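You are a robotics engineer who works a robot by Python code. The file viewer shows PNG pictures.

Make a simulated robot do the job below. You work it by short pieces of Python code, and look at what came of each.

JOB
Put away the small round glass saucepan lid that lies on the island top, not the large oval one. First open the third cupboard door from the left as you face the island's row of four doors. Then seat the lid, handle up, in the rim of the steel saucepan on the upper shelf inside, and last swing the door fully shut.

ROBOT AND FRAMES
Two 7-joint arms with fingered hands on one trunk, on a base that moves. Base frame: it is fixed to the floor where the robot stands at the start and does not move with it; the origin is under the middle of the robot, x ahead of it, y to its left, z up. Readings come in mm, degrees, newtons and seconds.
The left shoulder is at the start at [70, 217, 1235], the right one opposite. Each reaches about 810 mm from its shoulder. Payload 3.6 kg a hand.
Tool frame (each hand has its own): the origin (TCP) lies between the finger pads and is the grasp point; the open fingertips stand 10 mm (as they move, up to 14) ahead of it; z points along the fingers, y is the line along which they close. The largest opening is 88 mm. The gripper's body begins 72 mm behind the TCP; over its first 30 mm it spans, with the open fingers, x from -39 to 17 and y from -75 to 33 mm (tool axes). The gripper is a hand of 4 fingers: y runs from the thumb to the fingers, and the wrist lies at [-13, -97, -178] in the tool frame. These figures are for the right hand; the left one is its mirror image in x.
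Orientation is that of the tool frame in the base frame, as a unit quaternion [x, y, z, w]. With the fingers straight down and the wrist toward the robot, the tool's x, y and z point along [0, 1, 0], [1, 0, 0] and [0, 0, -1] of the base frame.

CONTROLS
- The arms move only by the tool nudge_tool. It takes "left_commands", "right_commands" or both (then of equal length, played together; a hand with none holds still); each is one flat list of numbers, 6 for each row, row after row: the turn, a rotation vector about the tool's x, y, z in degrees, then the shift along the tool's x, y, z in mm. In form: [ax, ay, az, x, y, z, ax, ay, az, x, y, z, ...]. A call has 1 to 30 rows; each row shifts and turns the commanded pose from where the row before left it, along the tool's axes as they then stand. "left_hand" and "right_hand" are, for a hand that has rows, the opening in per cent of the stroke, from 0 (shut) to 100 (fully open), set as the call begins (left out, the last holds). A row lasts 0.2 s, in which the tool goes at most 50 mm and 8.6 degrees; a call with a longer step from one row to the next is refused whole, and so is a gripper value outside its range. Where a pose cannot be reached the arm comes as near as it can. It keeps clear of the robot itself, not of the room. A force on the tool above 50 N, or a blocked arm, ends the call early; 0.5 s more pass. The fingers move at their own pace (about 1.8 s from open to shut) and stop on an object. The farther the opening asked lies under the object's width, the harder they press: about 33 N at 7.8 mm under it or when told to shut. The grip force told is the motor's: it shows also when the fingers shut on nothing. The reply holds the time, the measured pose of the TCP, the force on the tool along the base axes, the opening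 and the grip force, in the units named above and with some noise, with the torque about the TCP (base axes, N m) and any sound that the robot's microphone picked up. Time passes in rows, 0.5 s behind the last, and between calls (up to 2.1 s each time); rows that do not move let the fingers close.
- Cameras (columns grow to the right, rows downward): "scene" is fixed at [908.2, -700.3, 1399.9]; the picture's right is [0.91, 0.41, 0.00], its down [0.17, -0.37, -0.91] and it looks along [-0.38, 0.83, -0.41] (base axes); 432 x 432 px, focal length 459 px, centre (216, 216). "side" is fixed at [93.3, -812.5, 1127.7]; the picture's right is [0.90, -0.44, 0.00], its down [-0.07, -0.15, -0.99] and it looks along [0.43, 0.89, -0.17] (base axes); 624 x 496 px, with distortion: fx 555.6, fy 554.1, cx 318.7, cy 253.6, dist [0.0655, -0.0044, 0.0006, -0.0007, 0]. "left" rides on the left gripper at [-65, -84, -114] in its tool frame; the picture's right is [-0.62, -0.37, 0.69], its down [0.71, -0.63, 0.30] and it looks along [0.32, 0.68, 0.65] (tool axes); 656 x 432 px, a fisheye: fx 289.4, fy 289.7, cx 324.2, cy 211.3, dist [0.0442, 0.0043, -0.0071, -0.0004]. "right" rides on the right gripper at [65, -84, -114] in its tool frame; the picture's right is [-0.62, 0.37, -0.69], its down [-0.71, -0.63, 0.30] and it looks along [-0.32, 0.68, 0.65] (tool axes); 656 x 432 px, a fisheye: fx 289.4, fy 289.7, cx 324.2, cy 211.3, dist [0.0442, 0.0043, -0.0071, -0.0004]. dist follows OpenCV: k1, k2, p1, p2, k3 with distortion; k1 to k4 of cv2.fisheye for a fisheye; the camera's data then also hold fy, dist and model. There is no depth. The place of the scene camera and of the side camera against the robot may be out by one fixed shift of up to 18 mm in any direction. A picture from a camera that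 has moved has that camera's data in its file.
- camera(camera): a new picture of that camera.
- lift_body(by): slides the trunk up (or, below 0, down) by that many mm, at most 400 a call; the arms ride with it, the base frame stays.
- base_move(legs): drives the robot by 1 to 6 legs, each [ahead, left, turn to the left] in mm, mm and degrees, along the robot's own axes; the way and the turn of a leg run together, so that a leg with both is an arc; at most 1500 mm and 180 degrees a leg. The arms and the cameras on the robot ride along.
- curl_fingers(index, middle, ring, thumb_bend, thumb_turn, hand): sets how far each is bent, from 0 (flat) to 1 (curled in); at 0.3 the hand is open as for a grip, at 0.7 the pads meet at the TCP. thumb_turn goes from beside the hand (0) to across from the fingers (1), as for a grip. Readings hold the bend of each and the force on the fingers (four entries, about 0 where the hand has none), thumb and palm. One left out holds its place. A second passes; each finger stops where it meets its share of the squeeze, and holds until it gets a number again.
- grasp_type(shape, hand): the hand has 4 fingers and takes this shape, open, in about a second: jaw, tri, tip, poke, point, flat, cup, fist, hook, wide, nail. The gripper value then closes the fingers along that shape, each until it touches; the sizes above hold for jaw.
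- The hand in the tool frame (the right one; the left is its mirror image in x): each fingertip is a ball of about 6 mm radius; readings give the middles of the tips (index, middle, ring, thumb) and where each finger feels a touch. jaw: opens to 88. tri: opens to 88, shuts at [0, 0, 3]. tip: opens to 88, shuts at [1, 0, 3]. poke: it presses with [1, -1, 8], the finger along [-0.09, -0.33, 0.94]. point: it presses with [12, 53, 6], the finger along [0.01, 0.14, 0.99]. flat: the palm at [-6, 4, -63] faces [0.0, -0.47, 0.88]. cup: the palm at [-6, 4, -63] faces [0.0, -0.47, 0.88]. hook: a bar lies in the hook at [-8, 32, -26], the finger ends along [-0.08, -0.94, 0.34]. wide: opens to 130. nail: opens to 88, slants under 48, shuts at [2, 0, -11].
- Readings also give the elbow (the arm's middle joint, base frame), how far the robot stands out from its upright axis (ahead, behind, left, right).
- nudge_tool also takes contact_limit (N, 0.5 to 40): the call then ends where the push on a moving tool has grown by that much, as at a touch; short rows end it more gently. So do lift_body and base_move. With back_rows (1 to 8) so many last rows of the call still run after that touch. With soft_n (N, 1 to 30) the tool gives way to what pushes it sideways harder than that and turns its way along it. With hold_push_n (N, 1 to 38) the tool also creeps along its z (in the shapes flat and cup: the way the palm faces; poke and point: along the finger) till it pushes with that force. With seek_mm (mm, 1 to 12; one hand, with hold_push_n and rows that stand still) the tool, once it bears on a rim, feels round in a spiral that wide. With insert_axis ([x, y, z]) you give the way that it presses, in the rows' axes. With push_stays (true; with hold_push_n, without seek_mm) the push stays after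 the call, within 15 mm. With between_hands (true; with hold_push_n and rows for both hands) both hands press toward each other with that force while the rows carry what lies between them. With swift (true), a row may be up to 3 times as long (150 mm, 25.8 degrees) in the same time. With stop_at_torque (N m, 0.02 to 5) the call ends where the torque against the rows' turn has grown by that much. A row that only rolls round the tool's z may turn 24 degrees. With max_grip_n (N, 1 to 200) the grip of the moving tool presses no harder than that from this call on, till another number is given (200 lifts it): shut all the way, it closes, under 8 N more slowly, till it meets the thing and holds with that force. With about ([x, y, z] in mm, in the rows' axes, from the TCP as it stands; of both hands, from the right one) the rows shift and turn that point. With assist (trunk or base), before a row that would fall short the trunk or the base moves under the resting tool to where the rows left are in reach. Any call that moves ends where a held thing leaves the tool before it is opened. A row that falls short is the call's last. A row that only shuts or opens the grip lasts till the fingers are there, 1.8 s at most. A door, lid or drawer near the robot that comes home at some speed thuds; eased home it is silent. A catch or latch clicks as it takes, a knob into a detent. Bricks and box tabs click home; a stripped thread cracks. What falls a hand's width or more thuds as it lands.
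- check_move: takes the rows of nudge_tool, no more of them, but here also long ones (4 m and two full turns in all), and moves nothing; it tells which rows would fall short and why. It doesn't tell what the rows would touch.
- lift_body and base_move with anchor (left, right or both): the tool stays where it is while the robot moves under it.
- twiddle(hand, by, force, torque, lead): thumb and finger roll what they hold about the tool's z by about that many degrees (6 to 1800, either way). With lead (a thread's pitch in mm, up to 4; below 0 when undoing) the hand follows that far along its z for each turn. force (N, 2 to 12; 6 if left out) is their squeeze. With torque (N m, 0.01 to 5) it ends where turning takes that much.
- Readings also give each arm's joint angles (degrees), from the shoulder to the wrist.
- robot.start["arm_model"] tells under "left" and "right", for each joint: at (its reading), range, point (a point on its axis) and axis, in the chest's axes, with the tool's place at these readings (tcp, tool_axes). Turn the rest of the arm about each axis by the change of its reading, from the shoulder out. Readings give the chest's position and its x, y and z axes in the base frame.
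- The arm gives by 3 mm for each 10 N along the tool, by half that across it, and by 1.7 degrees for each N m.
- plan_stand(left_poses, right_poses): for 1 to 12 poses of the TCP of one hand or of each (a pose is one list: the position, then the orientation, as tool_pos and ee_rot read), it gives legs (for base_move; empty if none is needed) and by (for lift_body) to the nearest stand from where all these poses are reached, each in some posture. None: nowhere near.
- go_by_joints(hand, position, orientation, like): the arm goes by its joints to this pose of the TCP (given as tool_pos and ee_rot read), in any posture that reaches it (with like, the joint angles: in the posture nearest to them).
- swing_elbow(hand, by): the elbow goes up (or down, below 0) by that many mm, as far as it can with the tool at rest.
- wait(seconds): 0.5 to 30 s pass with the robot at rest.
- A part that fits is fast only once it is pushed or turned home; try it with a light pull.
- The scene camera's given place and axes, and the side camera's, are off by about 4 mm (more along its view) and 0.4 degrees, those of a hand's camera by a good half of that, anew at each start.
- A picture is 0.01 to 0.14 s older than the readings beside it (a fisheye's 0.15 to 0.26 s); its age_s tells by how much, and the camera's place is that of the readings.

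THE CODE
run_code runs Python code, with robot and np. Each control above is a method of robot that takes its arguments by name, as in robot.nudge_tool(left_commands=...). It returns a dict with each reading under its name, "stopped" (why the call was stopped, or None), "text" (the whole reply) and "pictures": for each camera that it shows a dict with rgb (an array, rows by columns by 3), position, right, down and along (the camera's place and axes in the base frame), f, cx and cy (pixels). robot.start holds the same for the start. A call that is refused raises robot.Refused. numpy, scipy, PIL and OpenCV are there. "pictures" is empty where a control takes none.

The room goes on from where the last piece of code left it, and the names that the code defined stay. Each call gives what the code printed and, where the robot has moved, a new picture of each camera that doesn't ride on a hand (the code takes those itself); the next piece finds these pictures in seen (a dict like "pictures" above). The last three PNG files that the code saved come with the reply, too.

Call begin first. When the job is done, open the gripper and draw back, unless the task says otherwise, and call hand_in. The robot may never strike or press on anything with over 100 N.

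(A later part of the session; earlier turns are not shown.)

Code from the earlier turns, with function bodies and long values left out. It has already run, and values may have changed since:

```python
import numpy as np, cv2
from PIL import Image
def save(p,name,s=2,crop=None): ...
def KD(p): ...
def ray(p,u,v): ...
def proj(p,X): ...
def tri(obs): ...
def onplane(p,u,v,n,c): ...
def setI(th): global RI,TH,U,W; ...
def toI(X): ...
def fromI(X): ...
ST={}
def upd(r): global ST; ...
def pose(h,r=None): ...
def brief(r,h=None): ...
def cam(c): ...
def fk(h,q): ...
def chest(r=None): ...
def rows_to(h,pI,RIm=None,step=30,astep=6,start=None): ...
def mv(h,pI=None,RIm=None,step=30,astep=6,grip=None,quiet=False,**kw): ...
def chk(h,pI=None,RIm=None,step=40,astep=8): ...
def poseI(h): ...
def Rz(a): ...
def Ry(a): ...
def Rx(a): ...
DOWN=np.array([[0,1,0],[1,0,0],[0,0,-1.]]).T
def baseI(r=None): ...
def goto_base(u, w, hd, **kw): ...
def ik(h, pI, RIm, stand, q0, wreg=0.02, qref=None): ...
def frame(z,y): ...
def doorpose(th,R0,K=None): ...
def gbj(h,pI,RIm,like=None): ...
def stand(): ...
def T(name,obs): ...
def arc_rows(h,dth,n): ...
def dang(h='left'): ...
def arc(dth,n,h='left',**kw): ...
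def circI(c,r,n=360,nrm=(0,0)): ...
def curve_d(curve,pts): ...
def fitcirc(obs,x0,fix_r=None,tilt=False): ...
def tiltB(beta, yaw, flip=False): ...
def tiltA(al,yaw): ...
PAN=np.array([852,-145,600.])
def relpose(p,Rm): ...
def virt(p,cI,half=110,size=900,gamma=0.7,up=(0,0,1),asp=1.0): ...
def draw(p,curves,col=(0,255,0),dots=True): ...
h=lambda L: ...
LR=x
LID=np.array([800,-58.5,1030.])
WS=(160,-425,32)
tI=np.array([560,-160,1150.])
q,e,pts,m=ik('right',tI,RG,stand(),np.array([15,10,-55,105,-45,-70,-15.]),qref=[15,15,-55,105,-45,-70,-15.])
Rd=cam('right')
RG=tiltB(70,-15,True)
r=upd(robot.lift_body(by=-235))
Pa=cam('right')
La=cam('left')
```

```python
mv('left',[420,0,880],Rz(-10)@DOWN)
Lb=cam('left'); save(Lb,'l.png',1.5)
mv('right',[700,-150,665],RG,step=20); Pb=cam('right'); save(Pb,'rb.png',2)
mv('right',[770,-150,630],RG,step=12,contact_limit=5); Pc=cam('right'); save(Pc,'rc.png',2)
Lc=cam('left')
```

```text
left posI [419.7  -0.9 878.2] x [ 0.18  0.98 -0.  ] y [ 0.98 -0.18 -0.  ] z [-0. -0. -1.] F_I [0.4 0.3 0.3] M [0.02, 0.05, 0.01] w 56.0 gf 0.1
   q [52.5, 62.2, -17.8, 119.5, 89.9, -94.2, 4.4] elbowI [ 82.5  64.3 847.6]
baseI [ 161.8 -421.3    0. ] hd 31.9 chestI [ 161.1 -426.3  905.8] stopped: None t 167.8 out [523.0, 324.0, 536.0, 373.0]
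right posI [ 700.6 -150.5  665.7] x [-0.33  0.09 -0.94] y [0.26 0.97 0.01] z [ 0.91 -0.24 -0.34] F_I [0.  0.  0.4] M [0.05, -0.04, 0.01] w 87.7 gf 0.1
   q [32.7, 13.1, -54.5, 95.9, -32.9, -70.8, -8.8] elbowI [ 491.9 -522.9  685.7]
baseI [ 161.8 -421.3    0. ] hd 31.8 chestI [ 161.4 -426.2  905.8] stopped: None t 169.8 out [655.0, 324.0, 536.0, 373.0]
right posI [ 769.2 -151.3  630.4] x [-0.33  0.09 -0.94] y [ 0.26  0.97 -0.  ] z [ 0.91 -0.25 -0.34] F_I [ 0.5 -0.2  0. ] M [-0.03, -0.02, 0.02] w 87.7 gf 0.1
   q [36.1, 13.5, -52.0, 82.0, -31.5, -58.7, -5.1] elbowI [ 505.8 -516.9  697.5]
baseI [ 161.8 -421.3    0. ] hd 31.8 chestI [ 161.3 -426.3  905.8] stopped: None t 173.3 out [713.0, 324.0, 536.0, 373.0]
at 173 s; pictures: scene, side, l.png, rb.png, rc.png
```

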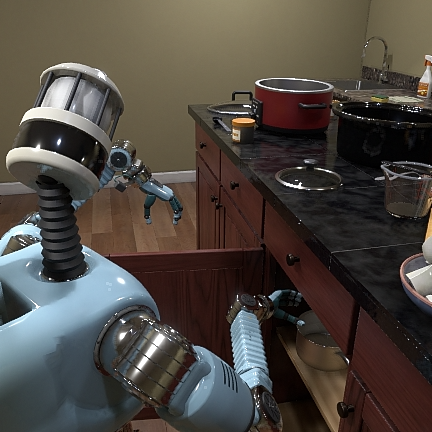

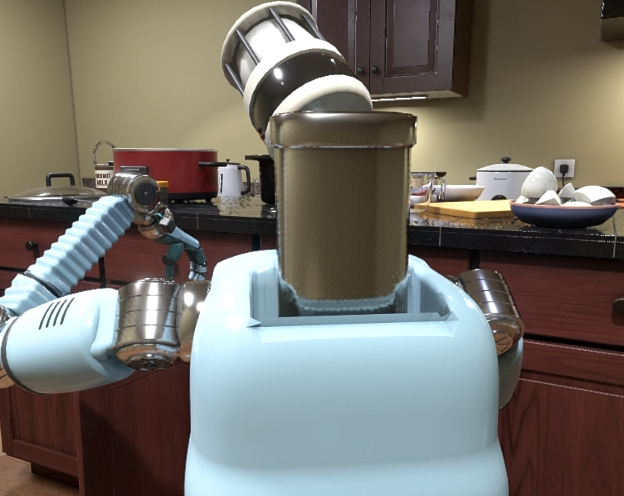

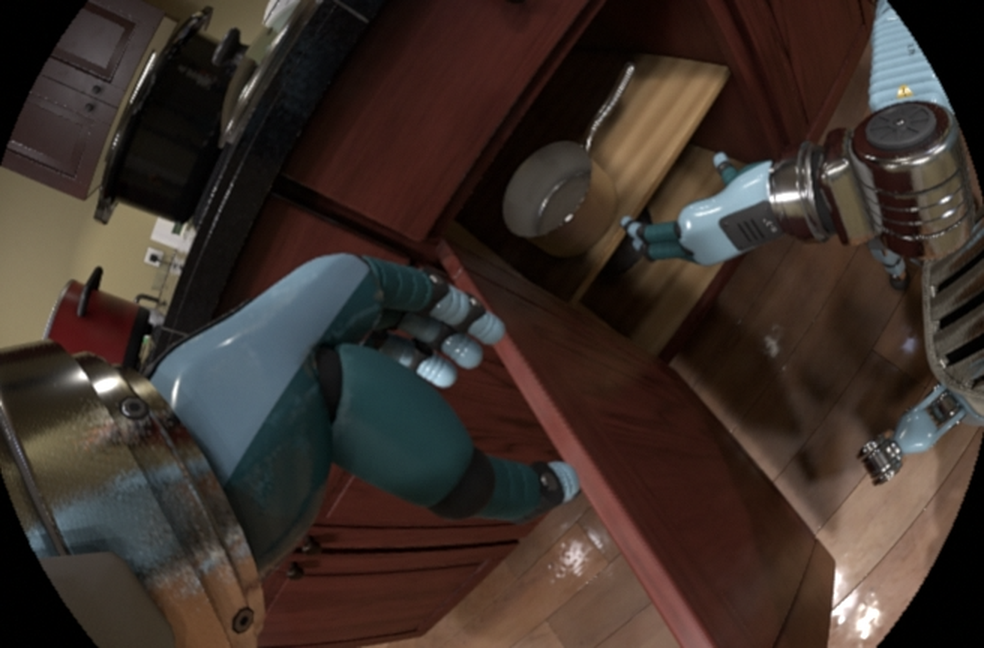

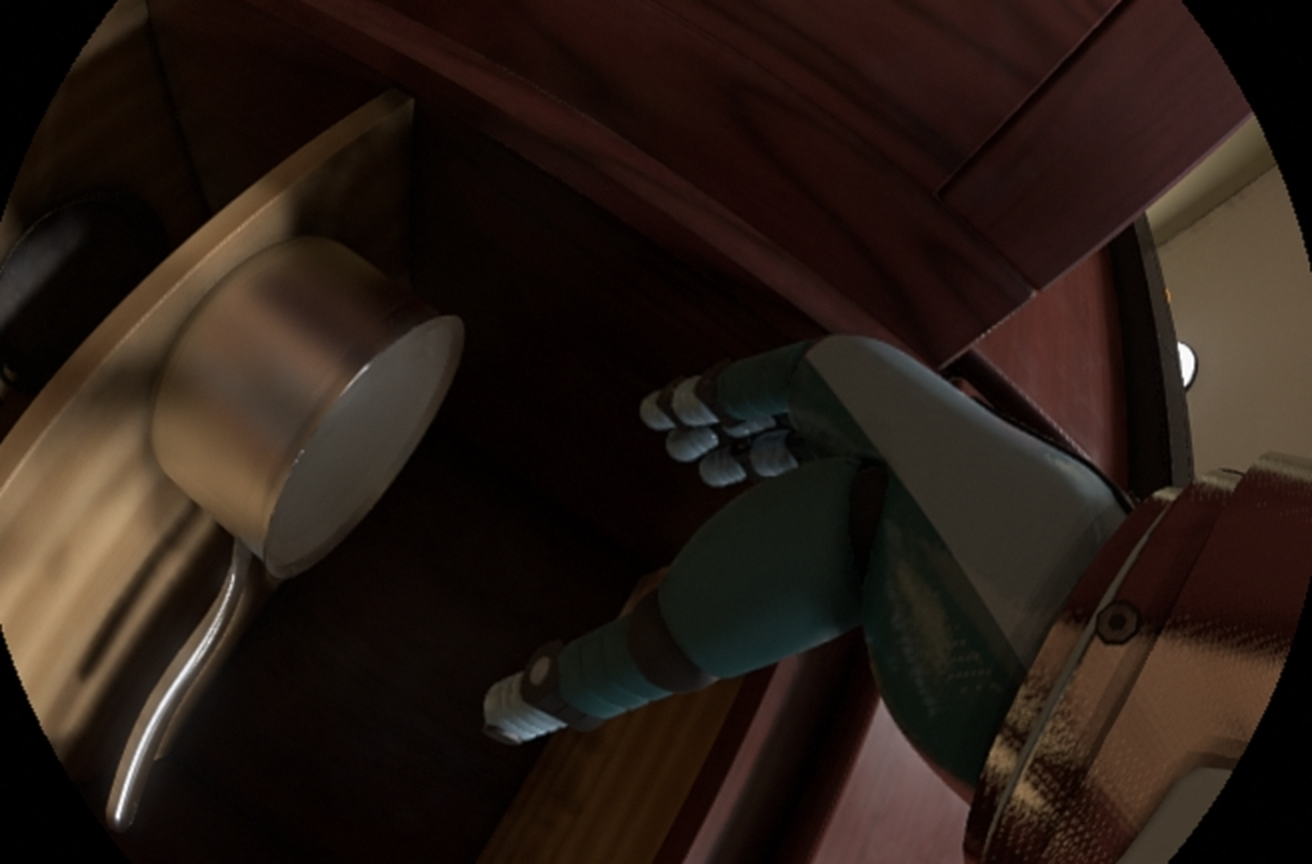

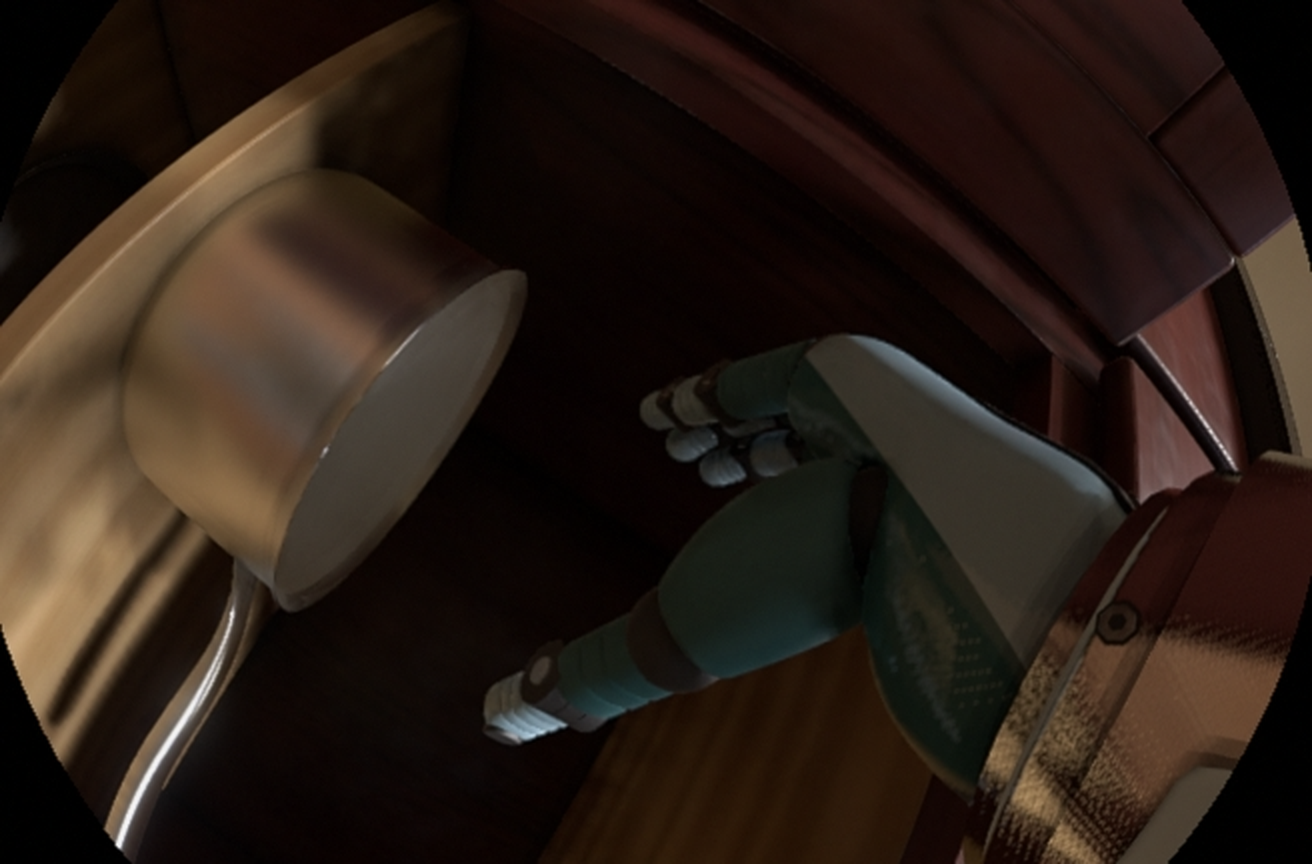

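```python
pa=h([(453,405),(449,430),(425,475),(390,522),(350,562),(325,580),(317,570),(447,399)])
pb=h([(464,325),(460,355),(437,410),(400,470),(355,527),(310,568),(280,578),(266,560),(455,315)])
pc=h([(527,280),(520,325),(495,378),(455,445),(400,520),(340,583),(295,610),(272,595),(515,269)])
lb=[(x/1.5,y/1.5) for x,y in [(503,205),(510,180),(530,156),(560,142),(580,143),(510,228),(527,238)]]
x=fitcirc([(Pa,pa),(Pb,pb),(Pc,pc)],[852,-145,558,88])
x2=fitcirc([(Pa,pa),(Pb,pb),(Pc,pc),(Lb,lb)],[852,-145,558,88]); PR=x2
for n,p in dict(a=Pb,b=Pc,c=Lb).items():
    v=virt(p,[x2[0],x2[1],x2[2]-10],half=125,asp=0.7,gamma=0.55); Image.fromarray(draw(v,[circI(x2[:3],x2[3],90)])).save(f'v{n}.png')
T('shelf corner',[(Pa,411/2,240/2),(Pb,413/2,98/2),(Pc,470/2,12/2)])
# rail: front lower edge & drawer lower edge seen in Pa,Pb
for nm,p,pts in [('Pa rail front-low',Pa,[(525,840),(590,745)]),('Pb rail front-low',Pb,[(700,840),(770,690)]),('Pb rail back',Pb,[(660,840),(738,690)]),('Pa rail back',Pa,[(510,840),(575,745)])]:
    print(nm,[toI(onplane(p,a/2,b/2,U,733)) for a,b in pts])
```

```text
circle [ 893.7 -134.8  543.1   95.9] rms px 1.56
circle [ 877.9 -138.   546.7   90.8] rms px 1.54
shelf corner [775.5   6.7 455.6] [0.9, 3.5, 3.8]
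Pa rail front-low [array([ 733. , -281.8,  747. ]), array([ 733. , -216.8,  751.3])]
Pb rail front-low [array([ 733. , -217.5,  747.7]), array([ 733. , -161.4,  746.6])]
Pb rail back [array([ 733. , -222.7,  734.9]), array([ 733.1, -166.8,  735.3])]
Pa rail back [array([ 733. , -285.7,  739.8]), array([ 733. , -220.8,  743.8])]
at 173 s; pictures: va.png, vb.png, vc.png
```

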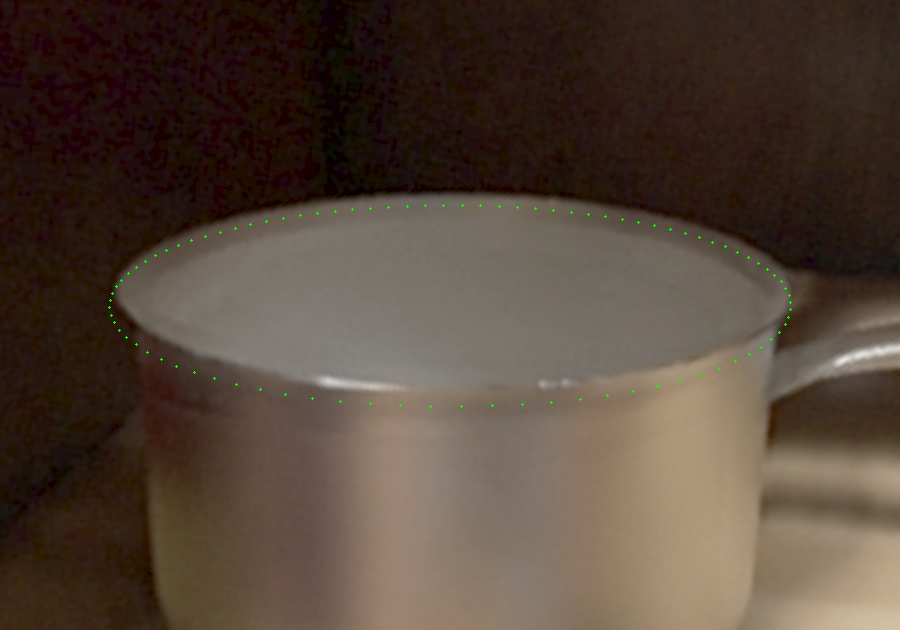

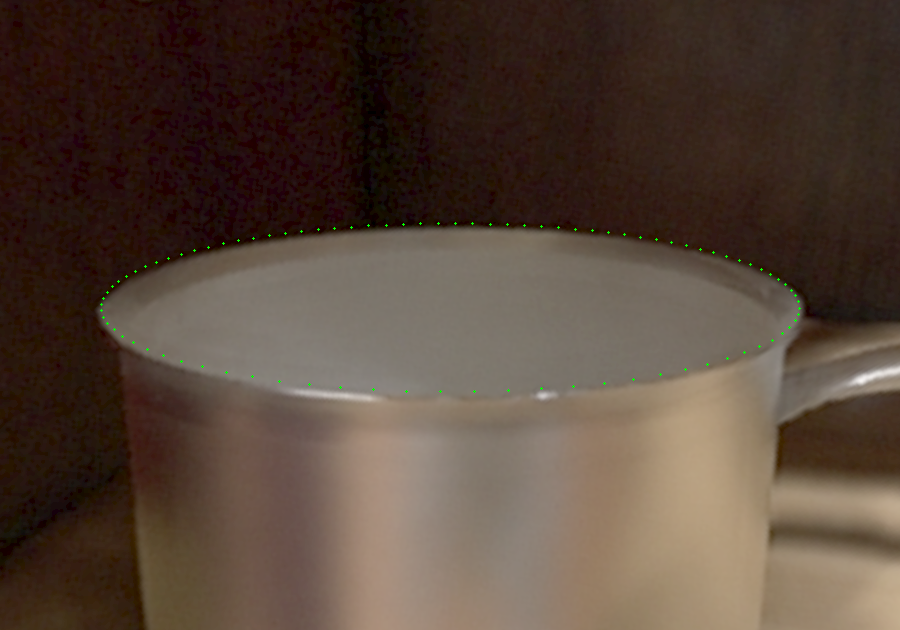

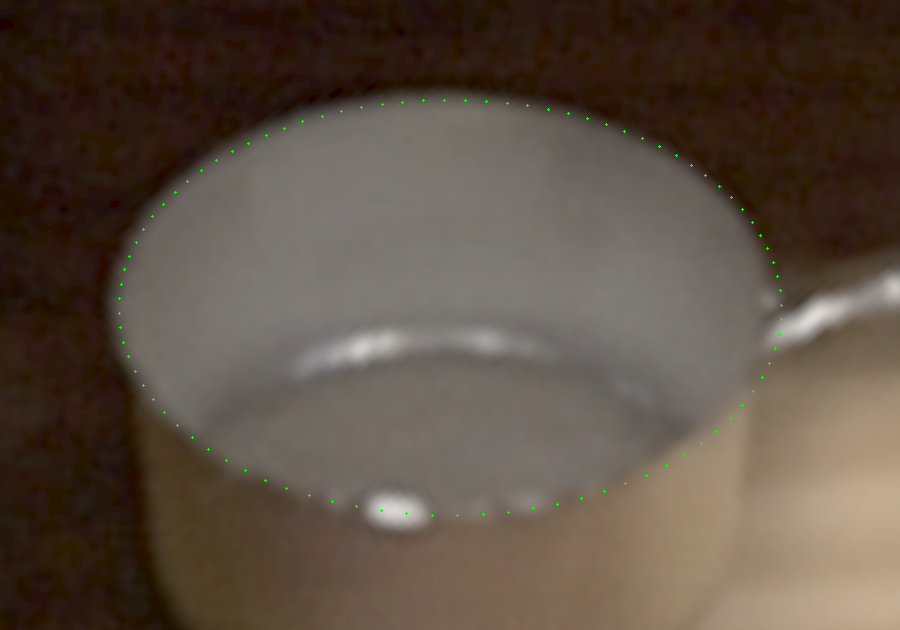

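```python
def camS(c,n=3,wait=0.6):
    if wait: upd(robot.wait(seconds=wait))
    ps=[cam(c) for _ in range(n)]
    p=dict(ps[-1]); p['rgb']=np.mean([q['rgb'] for q in ps],0).round().astype(np.uint8)
    p['position']=np.mean([q['position'] for q in ps],0)
    M=np.mean([np.array([q['right'],q['down'],q['along']]) for q in ps],0); u_,_,vt=np.linalg.svd(M); M=u_@vt
    p['right'],p['down'],p['along']=M
    p['spread']=np.std([q['position'] for q in ps],0).round(2)
    return p
V=[camS('right')]
mv('right',[830,-140,615],RG,step=12,contact_limit=4,quiet=True); V.append(camS('right'))
r=mv('right',[878,-138,608],RG,step=10,contact_limit=4); V.append(camS('right')); Ld=camS('left',wait=0); Sd=cam('scene')
mv('right',[800,-140,655],RG,step=12,contact_limit=4,quiet=True); V.append(camS('right'))
mv('right',[760,-240,660],RG,step=15,quiet=True); V.append(camS('right'))
print([v['spread'] for v in V])
def sheet(ims,name,cols=2):
    rows=[np.hstack(ims[i:i+cols]+[np.zeros_like(ims[0])]*(cols-len(ims[i:i+cols]))) for i in range(0,len(ims),cols)]
    Image.fromarray(np.vstack(rows)).save(name)
VV=[virt(p,PR[:3]-[0,0,5],half=135,size=700,asp=0.6,gamma=0.55) for p in V]
sheet([draw(v,[circI(PR[:3],PR[3],90)]) for v in VV],'v.png')
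save(Ld,'l.png',2)
```

```text
right posI [ 878.9 -136.3  607.5] x [-0.32  0.09 -0.94] y [0.25 0.97 0.  ] z [ 0.91 -0.24 -0.34] F_I [-0.2 -0.1  0.8] M [-0.01, -0.02, 0.01] w 87.7 gf 0.1
   q [49.7, 6.3, -51.0, 47.6, -33.8, -38.0, 3.6] elbowI [ 529.  -463.5  741.1]
baseI [ 161.8 -421.3    0. ] hd 31.8 chestI [ 161.3 -426.2  905.6] stopped: None t 180.2 out [812.0, 324.0, 536.0, 373.0]
[array([0., 0., 0.]), array([0., 0., 0.]), array([0., 0., 0.]), array([0., 0., 0.]), array([0., 0., 0.])]
at 188 s; pictures: scene, side, v.png, l.png
```

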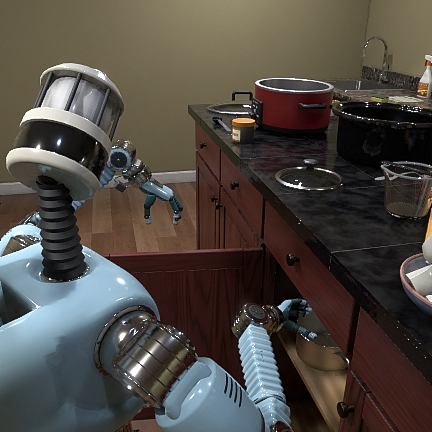

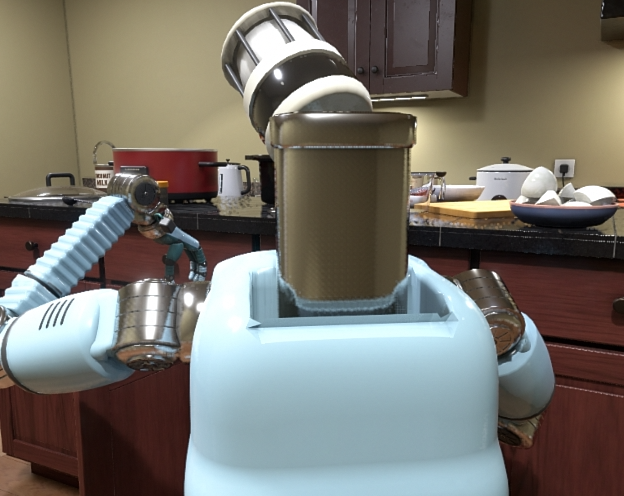

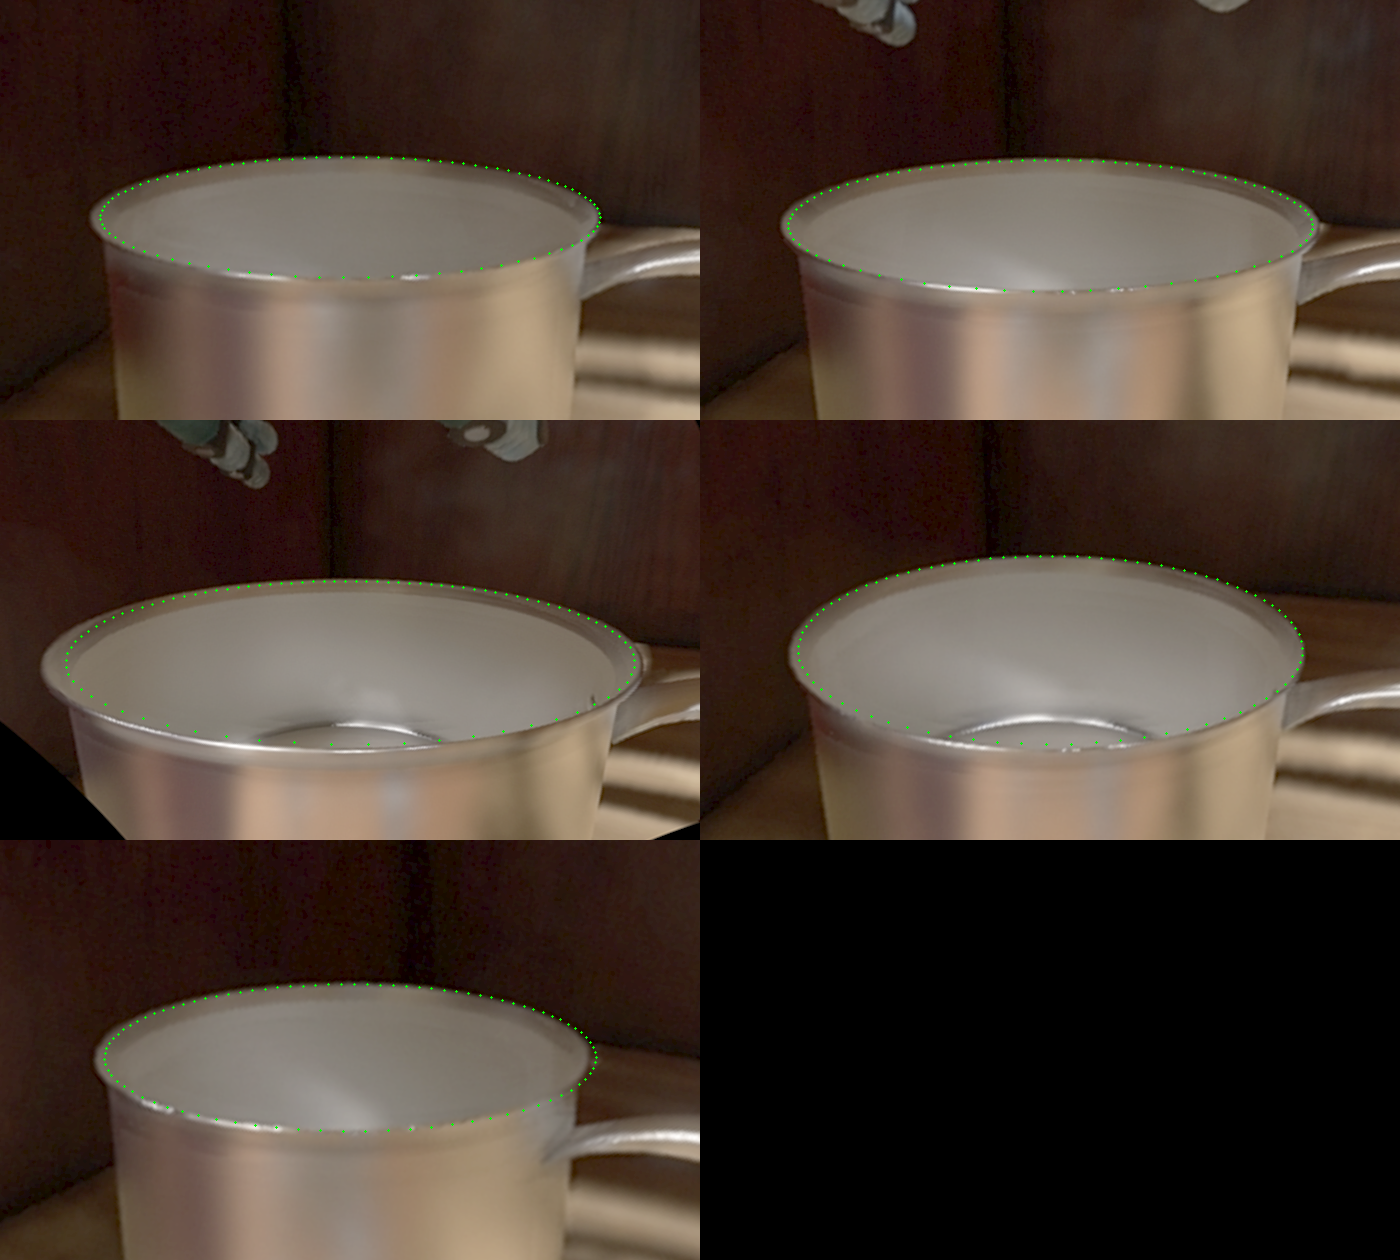

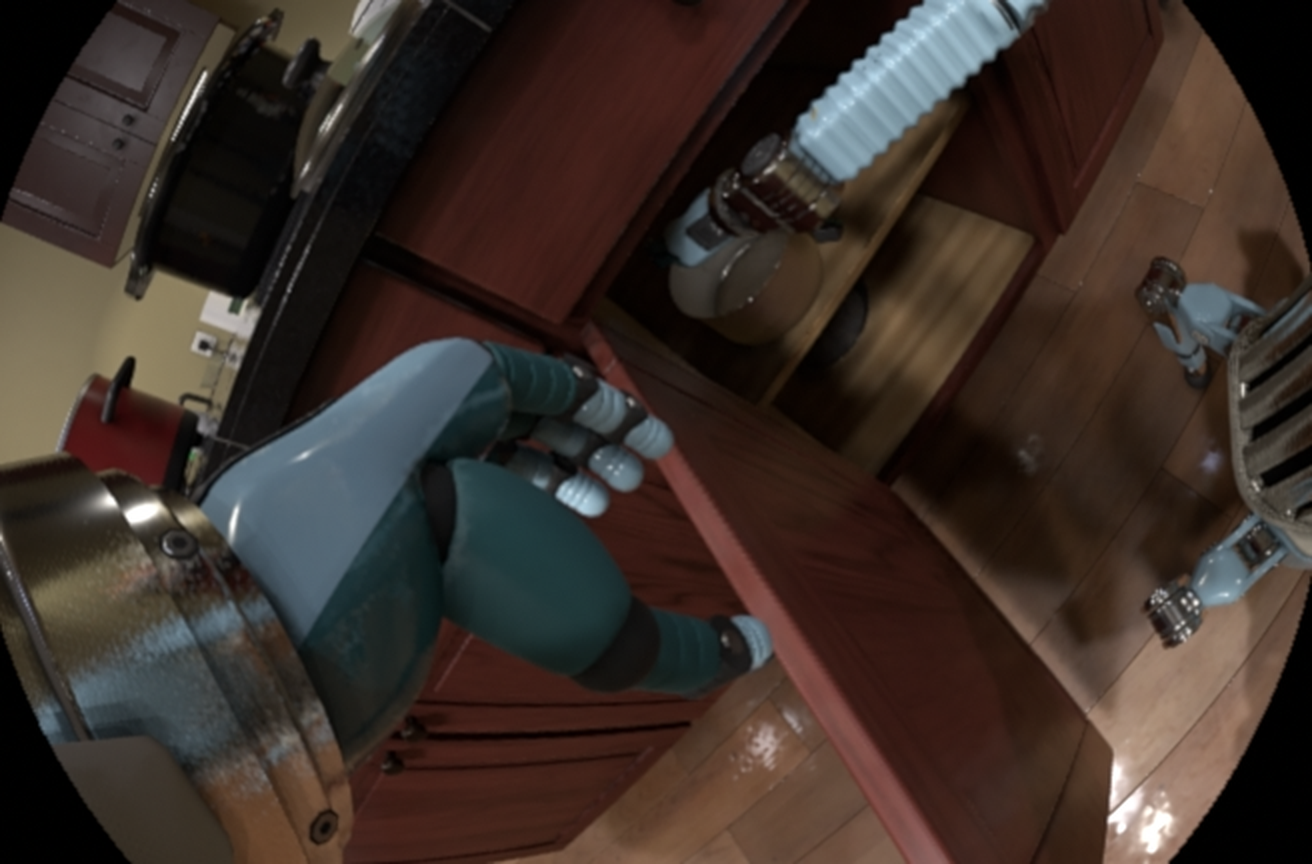

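```python
from scipy.ndimage import map_coordinates, gaussian_filter
def edges(v,c,r,angs,span=14,sign=1,nrm=(0,0)):
    g=gaussian_filter(v['rgb'].astype(float).mean(2),1.2); out=[]
    cam_I=v['position']@RI; a0=np.arctan2(c[1]-cam_I[1],c[0]-cam_I[0])
    cu=proj(v,fromI(circI(c,r,720,nrm))); ctr=cu.mean(0)
    for a in angs:
        i=int(round((a0+np.radians(a))/(2*np.pi)*720))%720
        t=cu[(i+1)%720]-cu[i-1]; n=np.array([t[1],-t[0]]); n/=np.linalg.norm(n)
        if n@(cu[i]-ctr)<0: n=-n
        s=np.arange(-span,span+.01,0.25); P_=cu[i]+s[:,None]*n
        pr=map_coordinates(g,[P_[:,1],P_[:,0]],order=1); d=-sign*np.gradient(pr); j=d.argmax()
        out.append(P_[j])
    return np.array(out)
front=[(345,279),(350,292),(345,332),(350,329),(345,293)]
obs=[]
for v,fr in zip(VV,front):
    c=np.array([876,-136,547]) 
    E=edges(v,c,91,np.arange(-60,121,10),span=16)
    obs.append((v,list(E)+[fr]*4))
x=fitcirc(obs,[878,-138,547,91])
for o in obs: fitcirc([o],x,fix_r=x[3])
for o in obs: fitcirc([o],x,fix_r=90)
PR=x
ims=[]
for v,E in obs:
    im=draw(v,[circI(PR[:3],PR[3],90)])
    for e in E: cv2.circle(im,(int(e[0]),int(e[1])),2,(255,0,0),-1)
    ims.append(im)
sheet(ims,'v.png')
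mv('right',[550,-160,670],RG,step=20)
```

```text
circle [ 871.4 -138.3  548.6   90.1] rms px 1.18
circle [ 871.9 -137.4  548.    90.1] rms px 0.44
circle [ 871.9 -139.7  548.7   90.1] rms px 0.28
circle [ 870.6 -138.2  549.1   90.1] rms px 0.27
circle [ 872.  -137.8  548.4   90.1] rms px 0.39
circle [ 870.1 -140.1  549.2   90.1] rms px 0.64
circle [ 871.8 -137.4  548.1   90.1] rms px 0.44
circle [ 871.8 -139.7  548.8   90.1] rms px 0.28
circle [ 870.5 -138.2  549.1   90.1] rms px 0.27
circle [ 871.9 -137.8  548.4   90.1] rms px 0.39
circle [ 869.9 -140.2  549.3   90.1] rms px 0.64
right posI [ 548.9 -159.   669.5] x [-0.33  0.09 -0.94] y [ 0.26  0.97 -0.  ] z [ 0.91 -0.24 -0.34] F_I [-0.2  0.2 -0.3] M [0.0, 0.01, -0.01] w 87.7 gf 0.0
   q [23.8, 6.9, -67.1, 108.9, -46.2, -88.8, -9.1] elbowI [ 443.1 -513.   655.7]
baseI [ 161.9 -421.3    0. ] hd 31.8 chestI [ 160.2 -426.2  906.4] stopped: None t 190.9 out [522.0, 324.0, 536.0, 373.0]
at 191 s; pictures: scene, side, v.png
```

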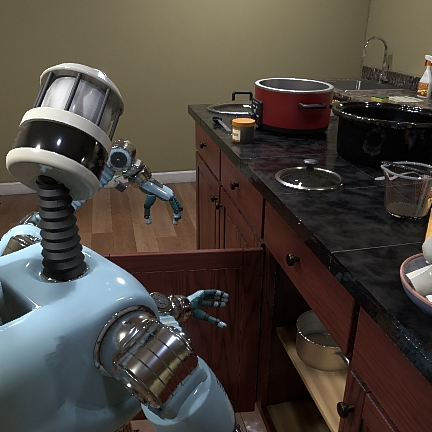

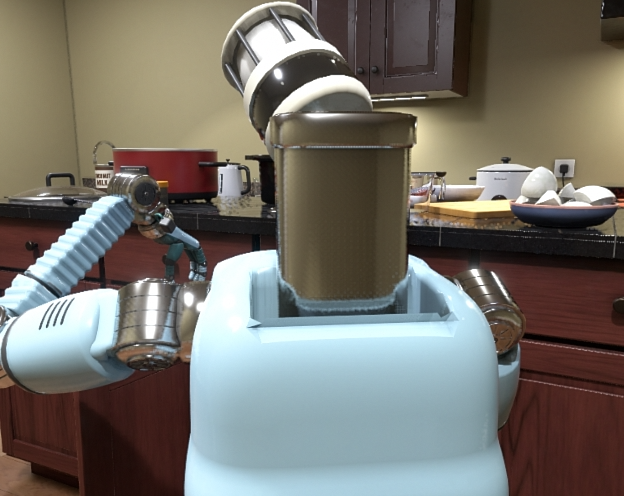

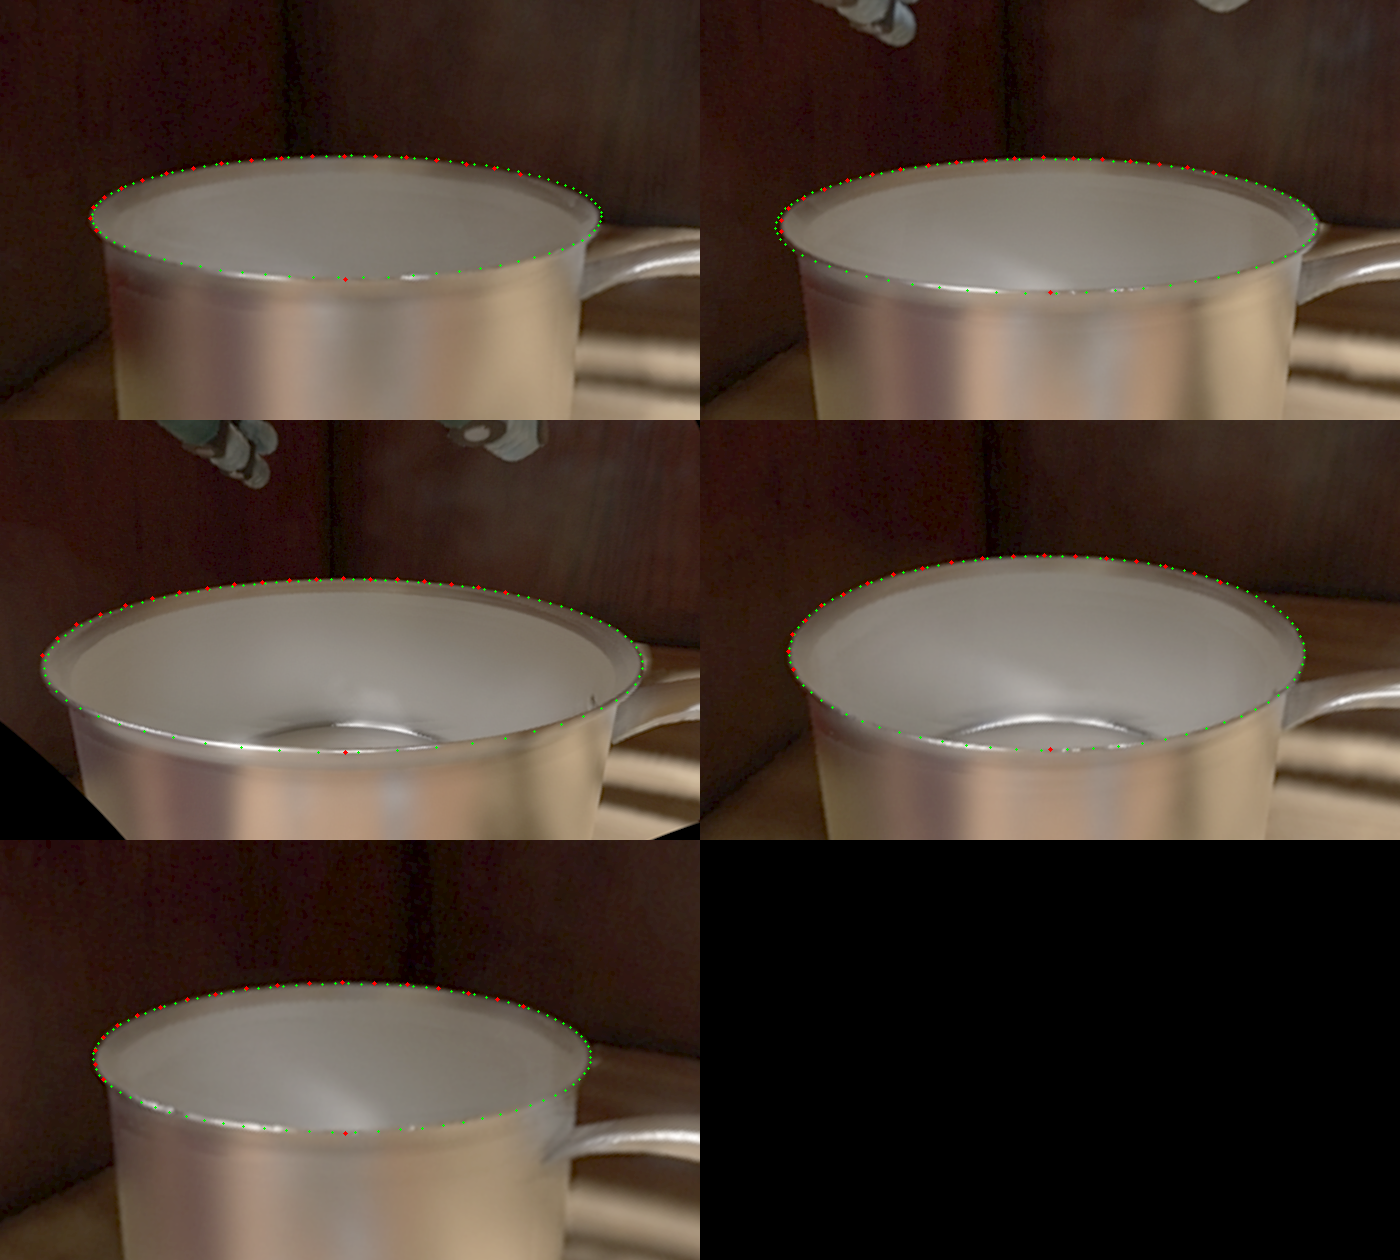

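```python
r=upd(robot.lift_body(by=350))
mv('right',[560,-140,1075],RG,quiet=True)
mv('right',[690,-60,1075],RG,step=20); W1=camS('right',1)
mv('right',[745,-45,1055],RG,step=12,contact_limit=4); W2=camS('right',1); Le=camS('left',1,0)
c=LR[:3]
sheet([draw(virt(p,[800,-58.5,1010],half=125,size=900,asp=0.6),[circI(c,LR[3],90),circI([799.5,-58.5,1036.5],19,40)]) for p in (W1,W2)],'v.png',1)
save(Le,'l.png',2)
```

```text
right posI [ 689.7  -60.1 1076.1] x [-0.33  0.1  -0.94] y [0.27 0.96 0.01] z [ 0.91 -0.25 -0.34] F_I [ 0.2 -0.3 -0.1] M [0.08, -0.02, -0.05] w 87.7 gf 0.0
   q [49.9, -1.5, -59.9, 77.3, -26.7, -75.0, -7.1] elbowI [ 506.6 -431.6 1091.3]
baseI [ 161.8 -421.3    0. ] hd 31.8 chestI [ 161.6 -426.3 1255.2] stopped: None t 198.5 out [695.0, 324.0, 537.0, 373.0]
right posI [ 746.2  -46.1 1054.7] x [-0.33  0.09 -0.94] y [0.26 0.97 0.  ] z [ 0.91 -0.25 -0.34] F_I [-1.   0.2 -0.9] M [-0.03, -0.02, 0.02] w 87.7 gf 0.1
   q [57.5, -1.8, -64.1, 62.1, -21.3, -65.3, -1.0] elbowI [ 523.1 -418.5 1118. ]
baseI [ 161.8 -421.3    0. ] hd 31.8 chestI [ 160.7 -425.8 1255.1] stopped: None t 201.9 out [750.0, 324.0, 536.0, 373.0]
at 203 s; pictures: scene, side, v.png, l.png
```

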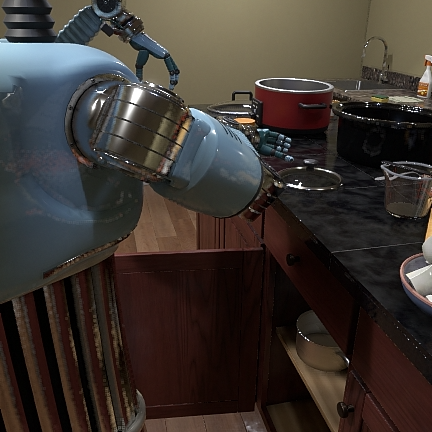

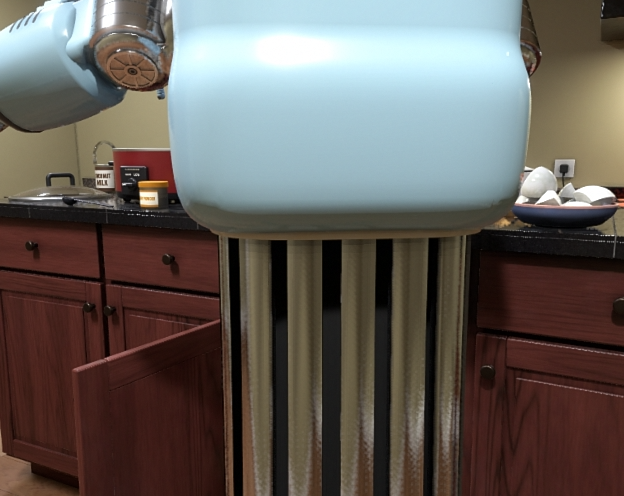

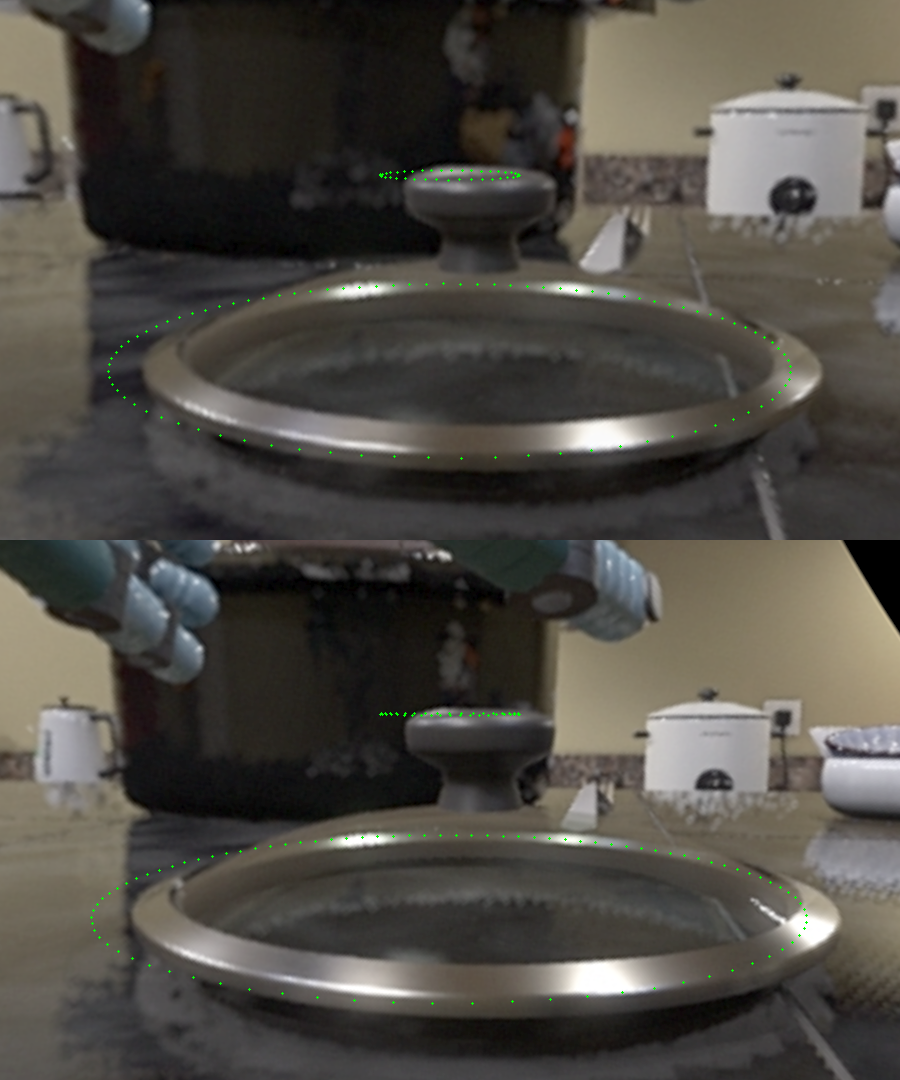

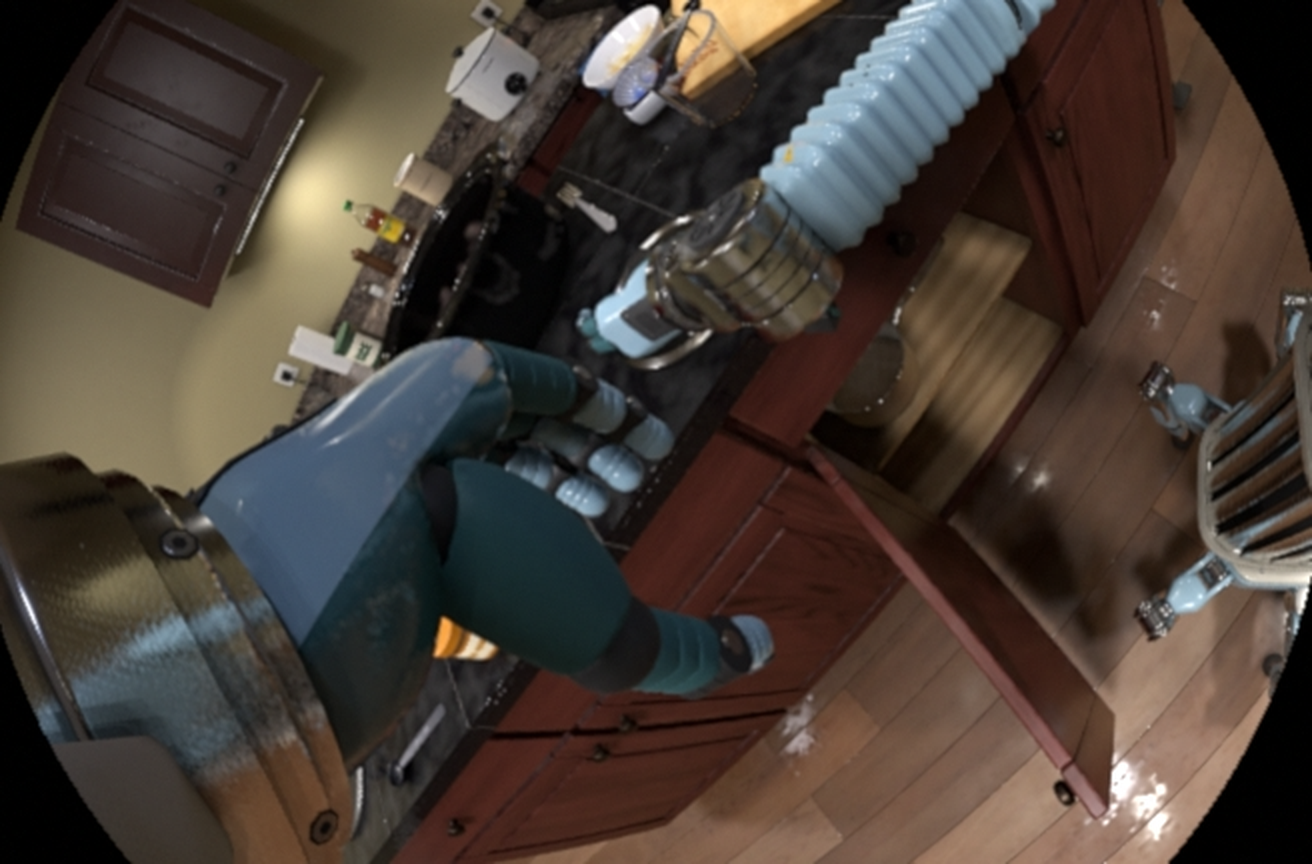

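```python
def tipsI(h,n=1):
    p,Rm=poseI(h); return (Rm@np.array(ST[h+'_fingertips']).T).T+p
def ball(v,cI,r):
    c=fromI(cI); q=proj(v,c)[0]; return q,v['f']*r/((c-v['position'])@v['along'])
def drawtips(v,tp,im=None):
    im=v['rgb'].copy() if im is None else im
    for t in tp:
        q,r=ball(v,t,6); cv2.circle(im,(int(round(q[0])),int(round(q[1]))),int(round(r)),(255,255,0),1)
    return im
# tool-frame camera: average fingertips over several readings
TP=[]
for i in range(6):
    upd(robot.wait(seconds=0.5)); TP.append(ST['right_fingertips'])
print(np.mean(TP,0).round(1),np.std(TP,0).round(1))
W2b=cam('right'); p,Rm=poseI('right'); tp=(Rm@np.mean(TP,0).T).T+p
print('cam in tool',Rm.T@(W2b['position']@RI-p))
v=virt(W2b,p,half=70,size=1200,asp=0.55,gamma=0.6); Image.fromarray(drawtips(v,tp)).save('t.png')
v1=virt(W1,[800,-58.5,1010],half=125,size=900,asp=0.6); v2=virt(W2,[800,-58.5,1010],half=125,size=900,asp=0.6)
o1=[(144,374),(823,373),(483,469),(300,452),(670,451)]
o2=[(132,377),(840,381),(486,478),(300,462),(680,462)]
x=fitcirc([(v1,o1),(v2,o2)],[800,-66,989,90],fix_r=90)
fitcirc([(v1,o1)],[800,-66,989,90],fix_r=90);fitcirc([(v2,o2)],[800,-66,989,90],fix_r=90)
for v,(a,b) in [(v1,(481,170)),(v2,(480,168))]:
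    print(toI(onplane(v,a,b,U,x[0])))
```

```text
[[  4.1  49.7   2.4]
 [ -8.6  48.7   2.8]
 [-23.5  50.1   0.1]
 [  0.2 -49.5   0.1]] [[0. 0. 0.]
 [0. 0. 0.]
 [0. 0. 0.]
 [0. 0. 0.]]
cam in tool [  63.64192755  -82.83134576 -114.23893039]
circle [800.9 -66.9 987.5  90. ] rms px 1.84
circle [800.6 -67.  987.8  90. ] rms px 1.77
circle [800.8 -66.8 987.3  90. ] rms px 1.41
[ 800.9  -66.9 1037.7]
[ 800.9  -66.6 1038.1]
at 206 s; pictures: scene, side, t.png
```

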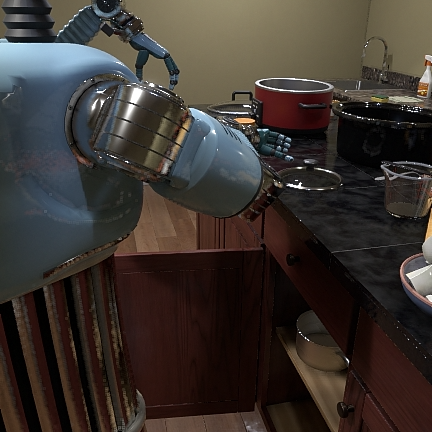

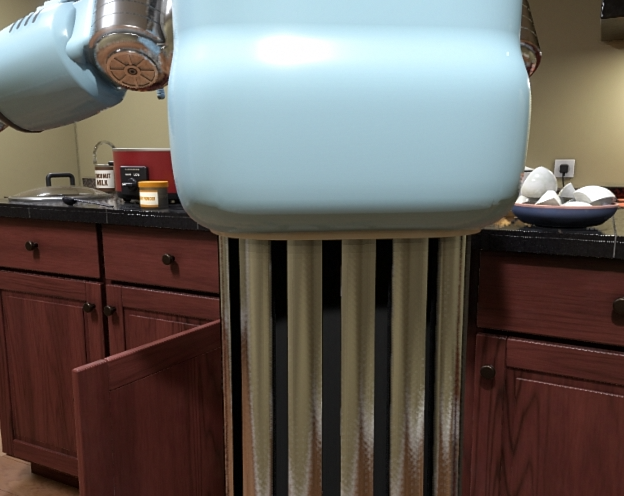

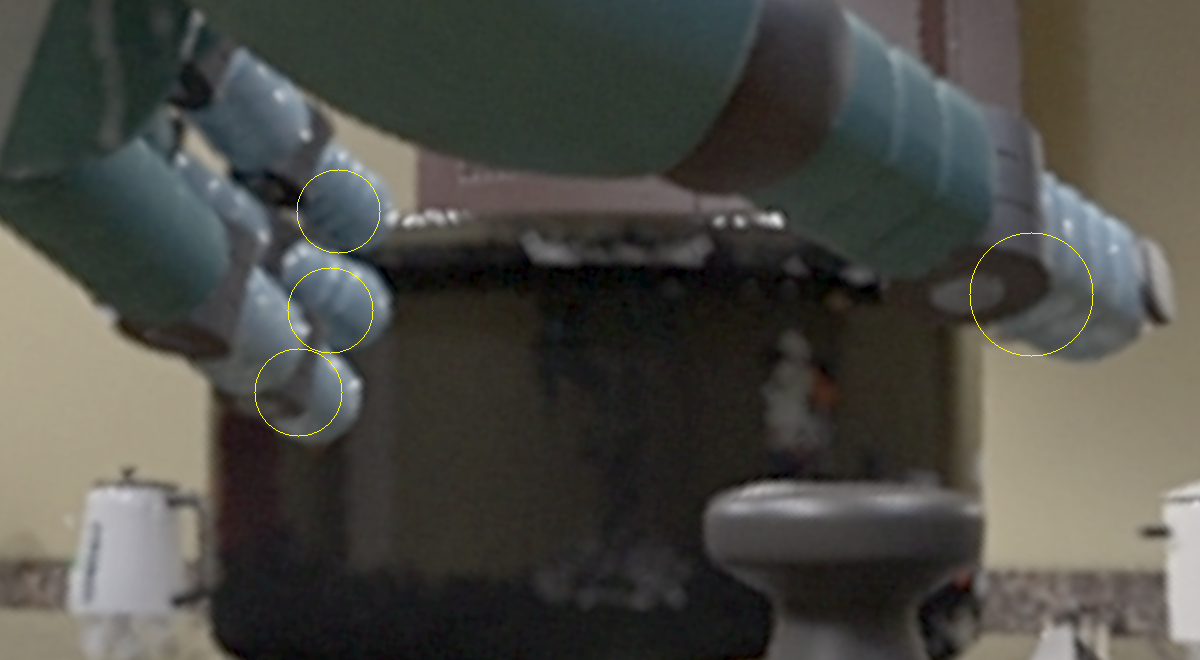

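```python
mv('right',[770,-55,1036],RG,step=8,grip=80,contact_limit=3,quiet=True)
r=mv('right',[804,-64,1029.5],RG,step=6,contact_limit=3)
W3=camS('right',1); p,Rm=poseI('right'); print(p,ST['right_fingertips'],ST['right_finger forces'])
v=virt(W3,p,half=70,size=1200,asp=0.55,gamma=0.6); Image.fromarray(drawtips(v,tipsI('right'))).save('t.png')
Lf=cam('left'); save(Lf,'l.png',2); 
Sf=cam('scene'); save(Sf,'s.png',6,(240,120,360,200))
```

```text
right posI [ 803.1  -64.1 1030.1] x [-0.33  0.09 -0.94] y [0.26 0.97 0.  ] z [ 0.91 -0.24 -0.34] F_I [-0.1  0.2  0.1] M [-0.02, 0.01, -0.01] w 72.0 gf 0.0
   q [58.2, 0.7, -62.7, 54.1, -21.0, -54.9, 0.8] elbowI [ 529.8 -425.2 1120.8]
baseI [ 161.8 -421.3    0. ] hd 31.8 chestI [ 160.5 -426.  1255.1] stopped: None t 209.2 out [782.0, 324.0, 536.0, 373.0]
[ 802.85387417  -63.95706942 1030.4       ] [[5.0, 41.0, 4.0], [-9.4, 40.4, 3.1], [-23.1, 42.1, -0.5], [-0.6, -41.2, 2.8]] [0.0, 0.0, 0.0, 0.0, 0.0, 0.0]
at 210 s; pictures: scene, side, t.png, l.png, s.png
```

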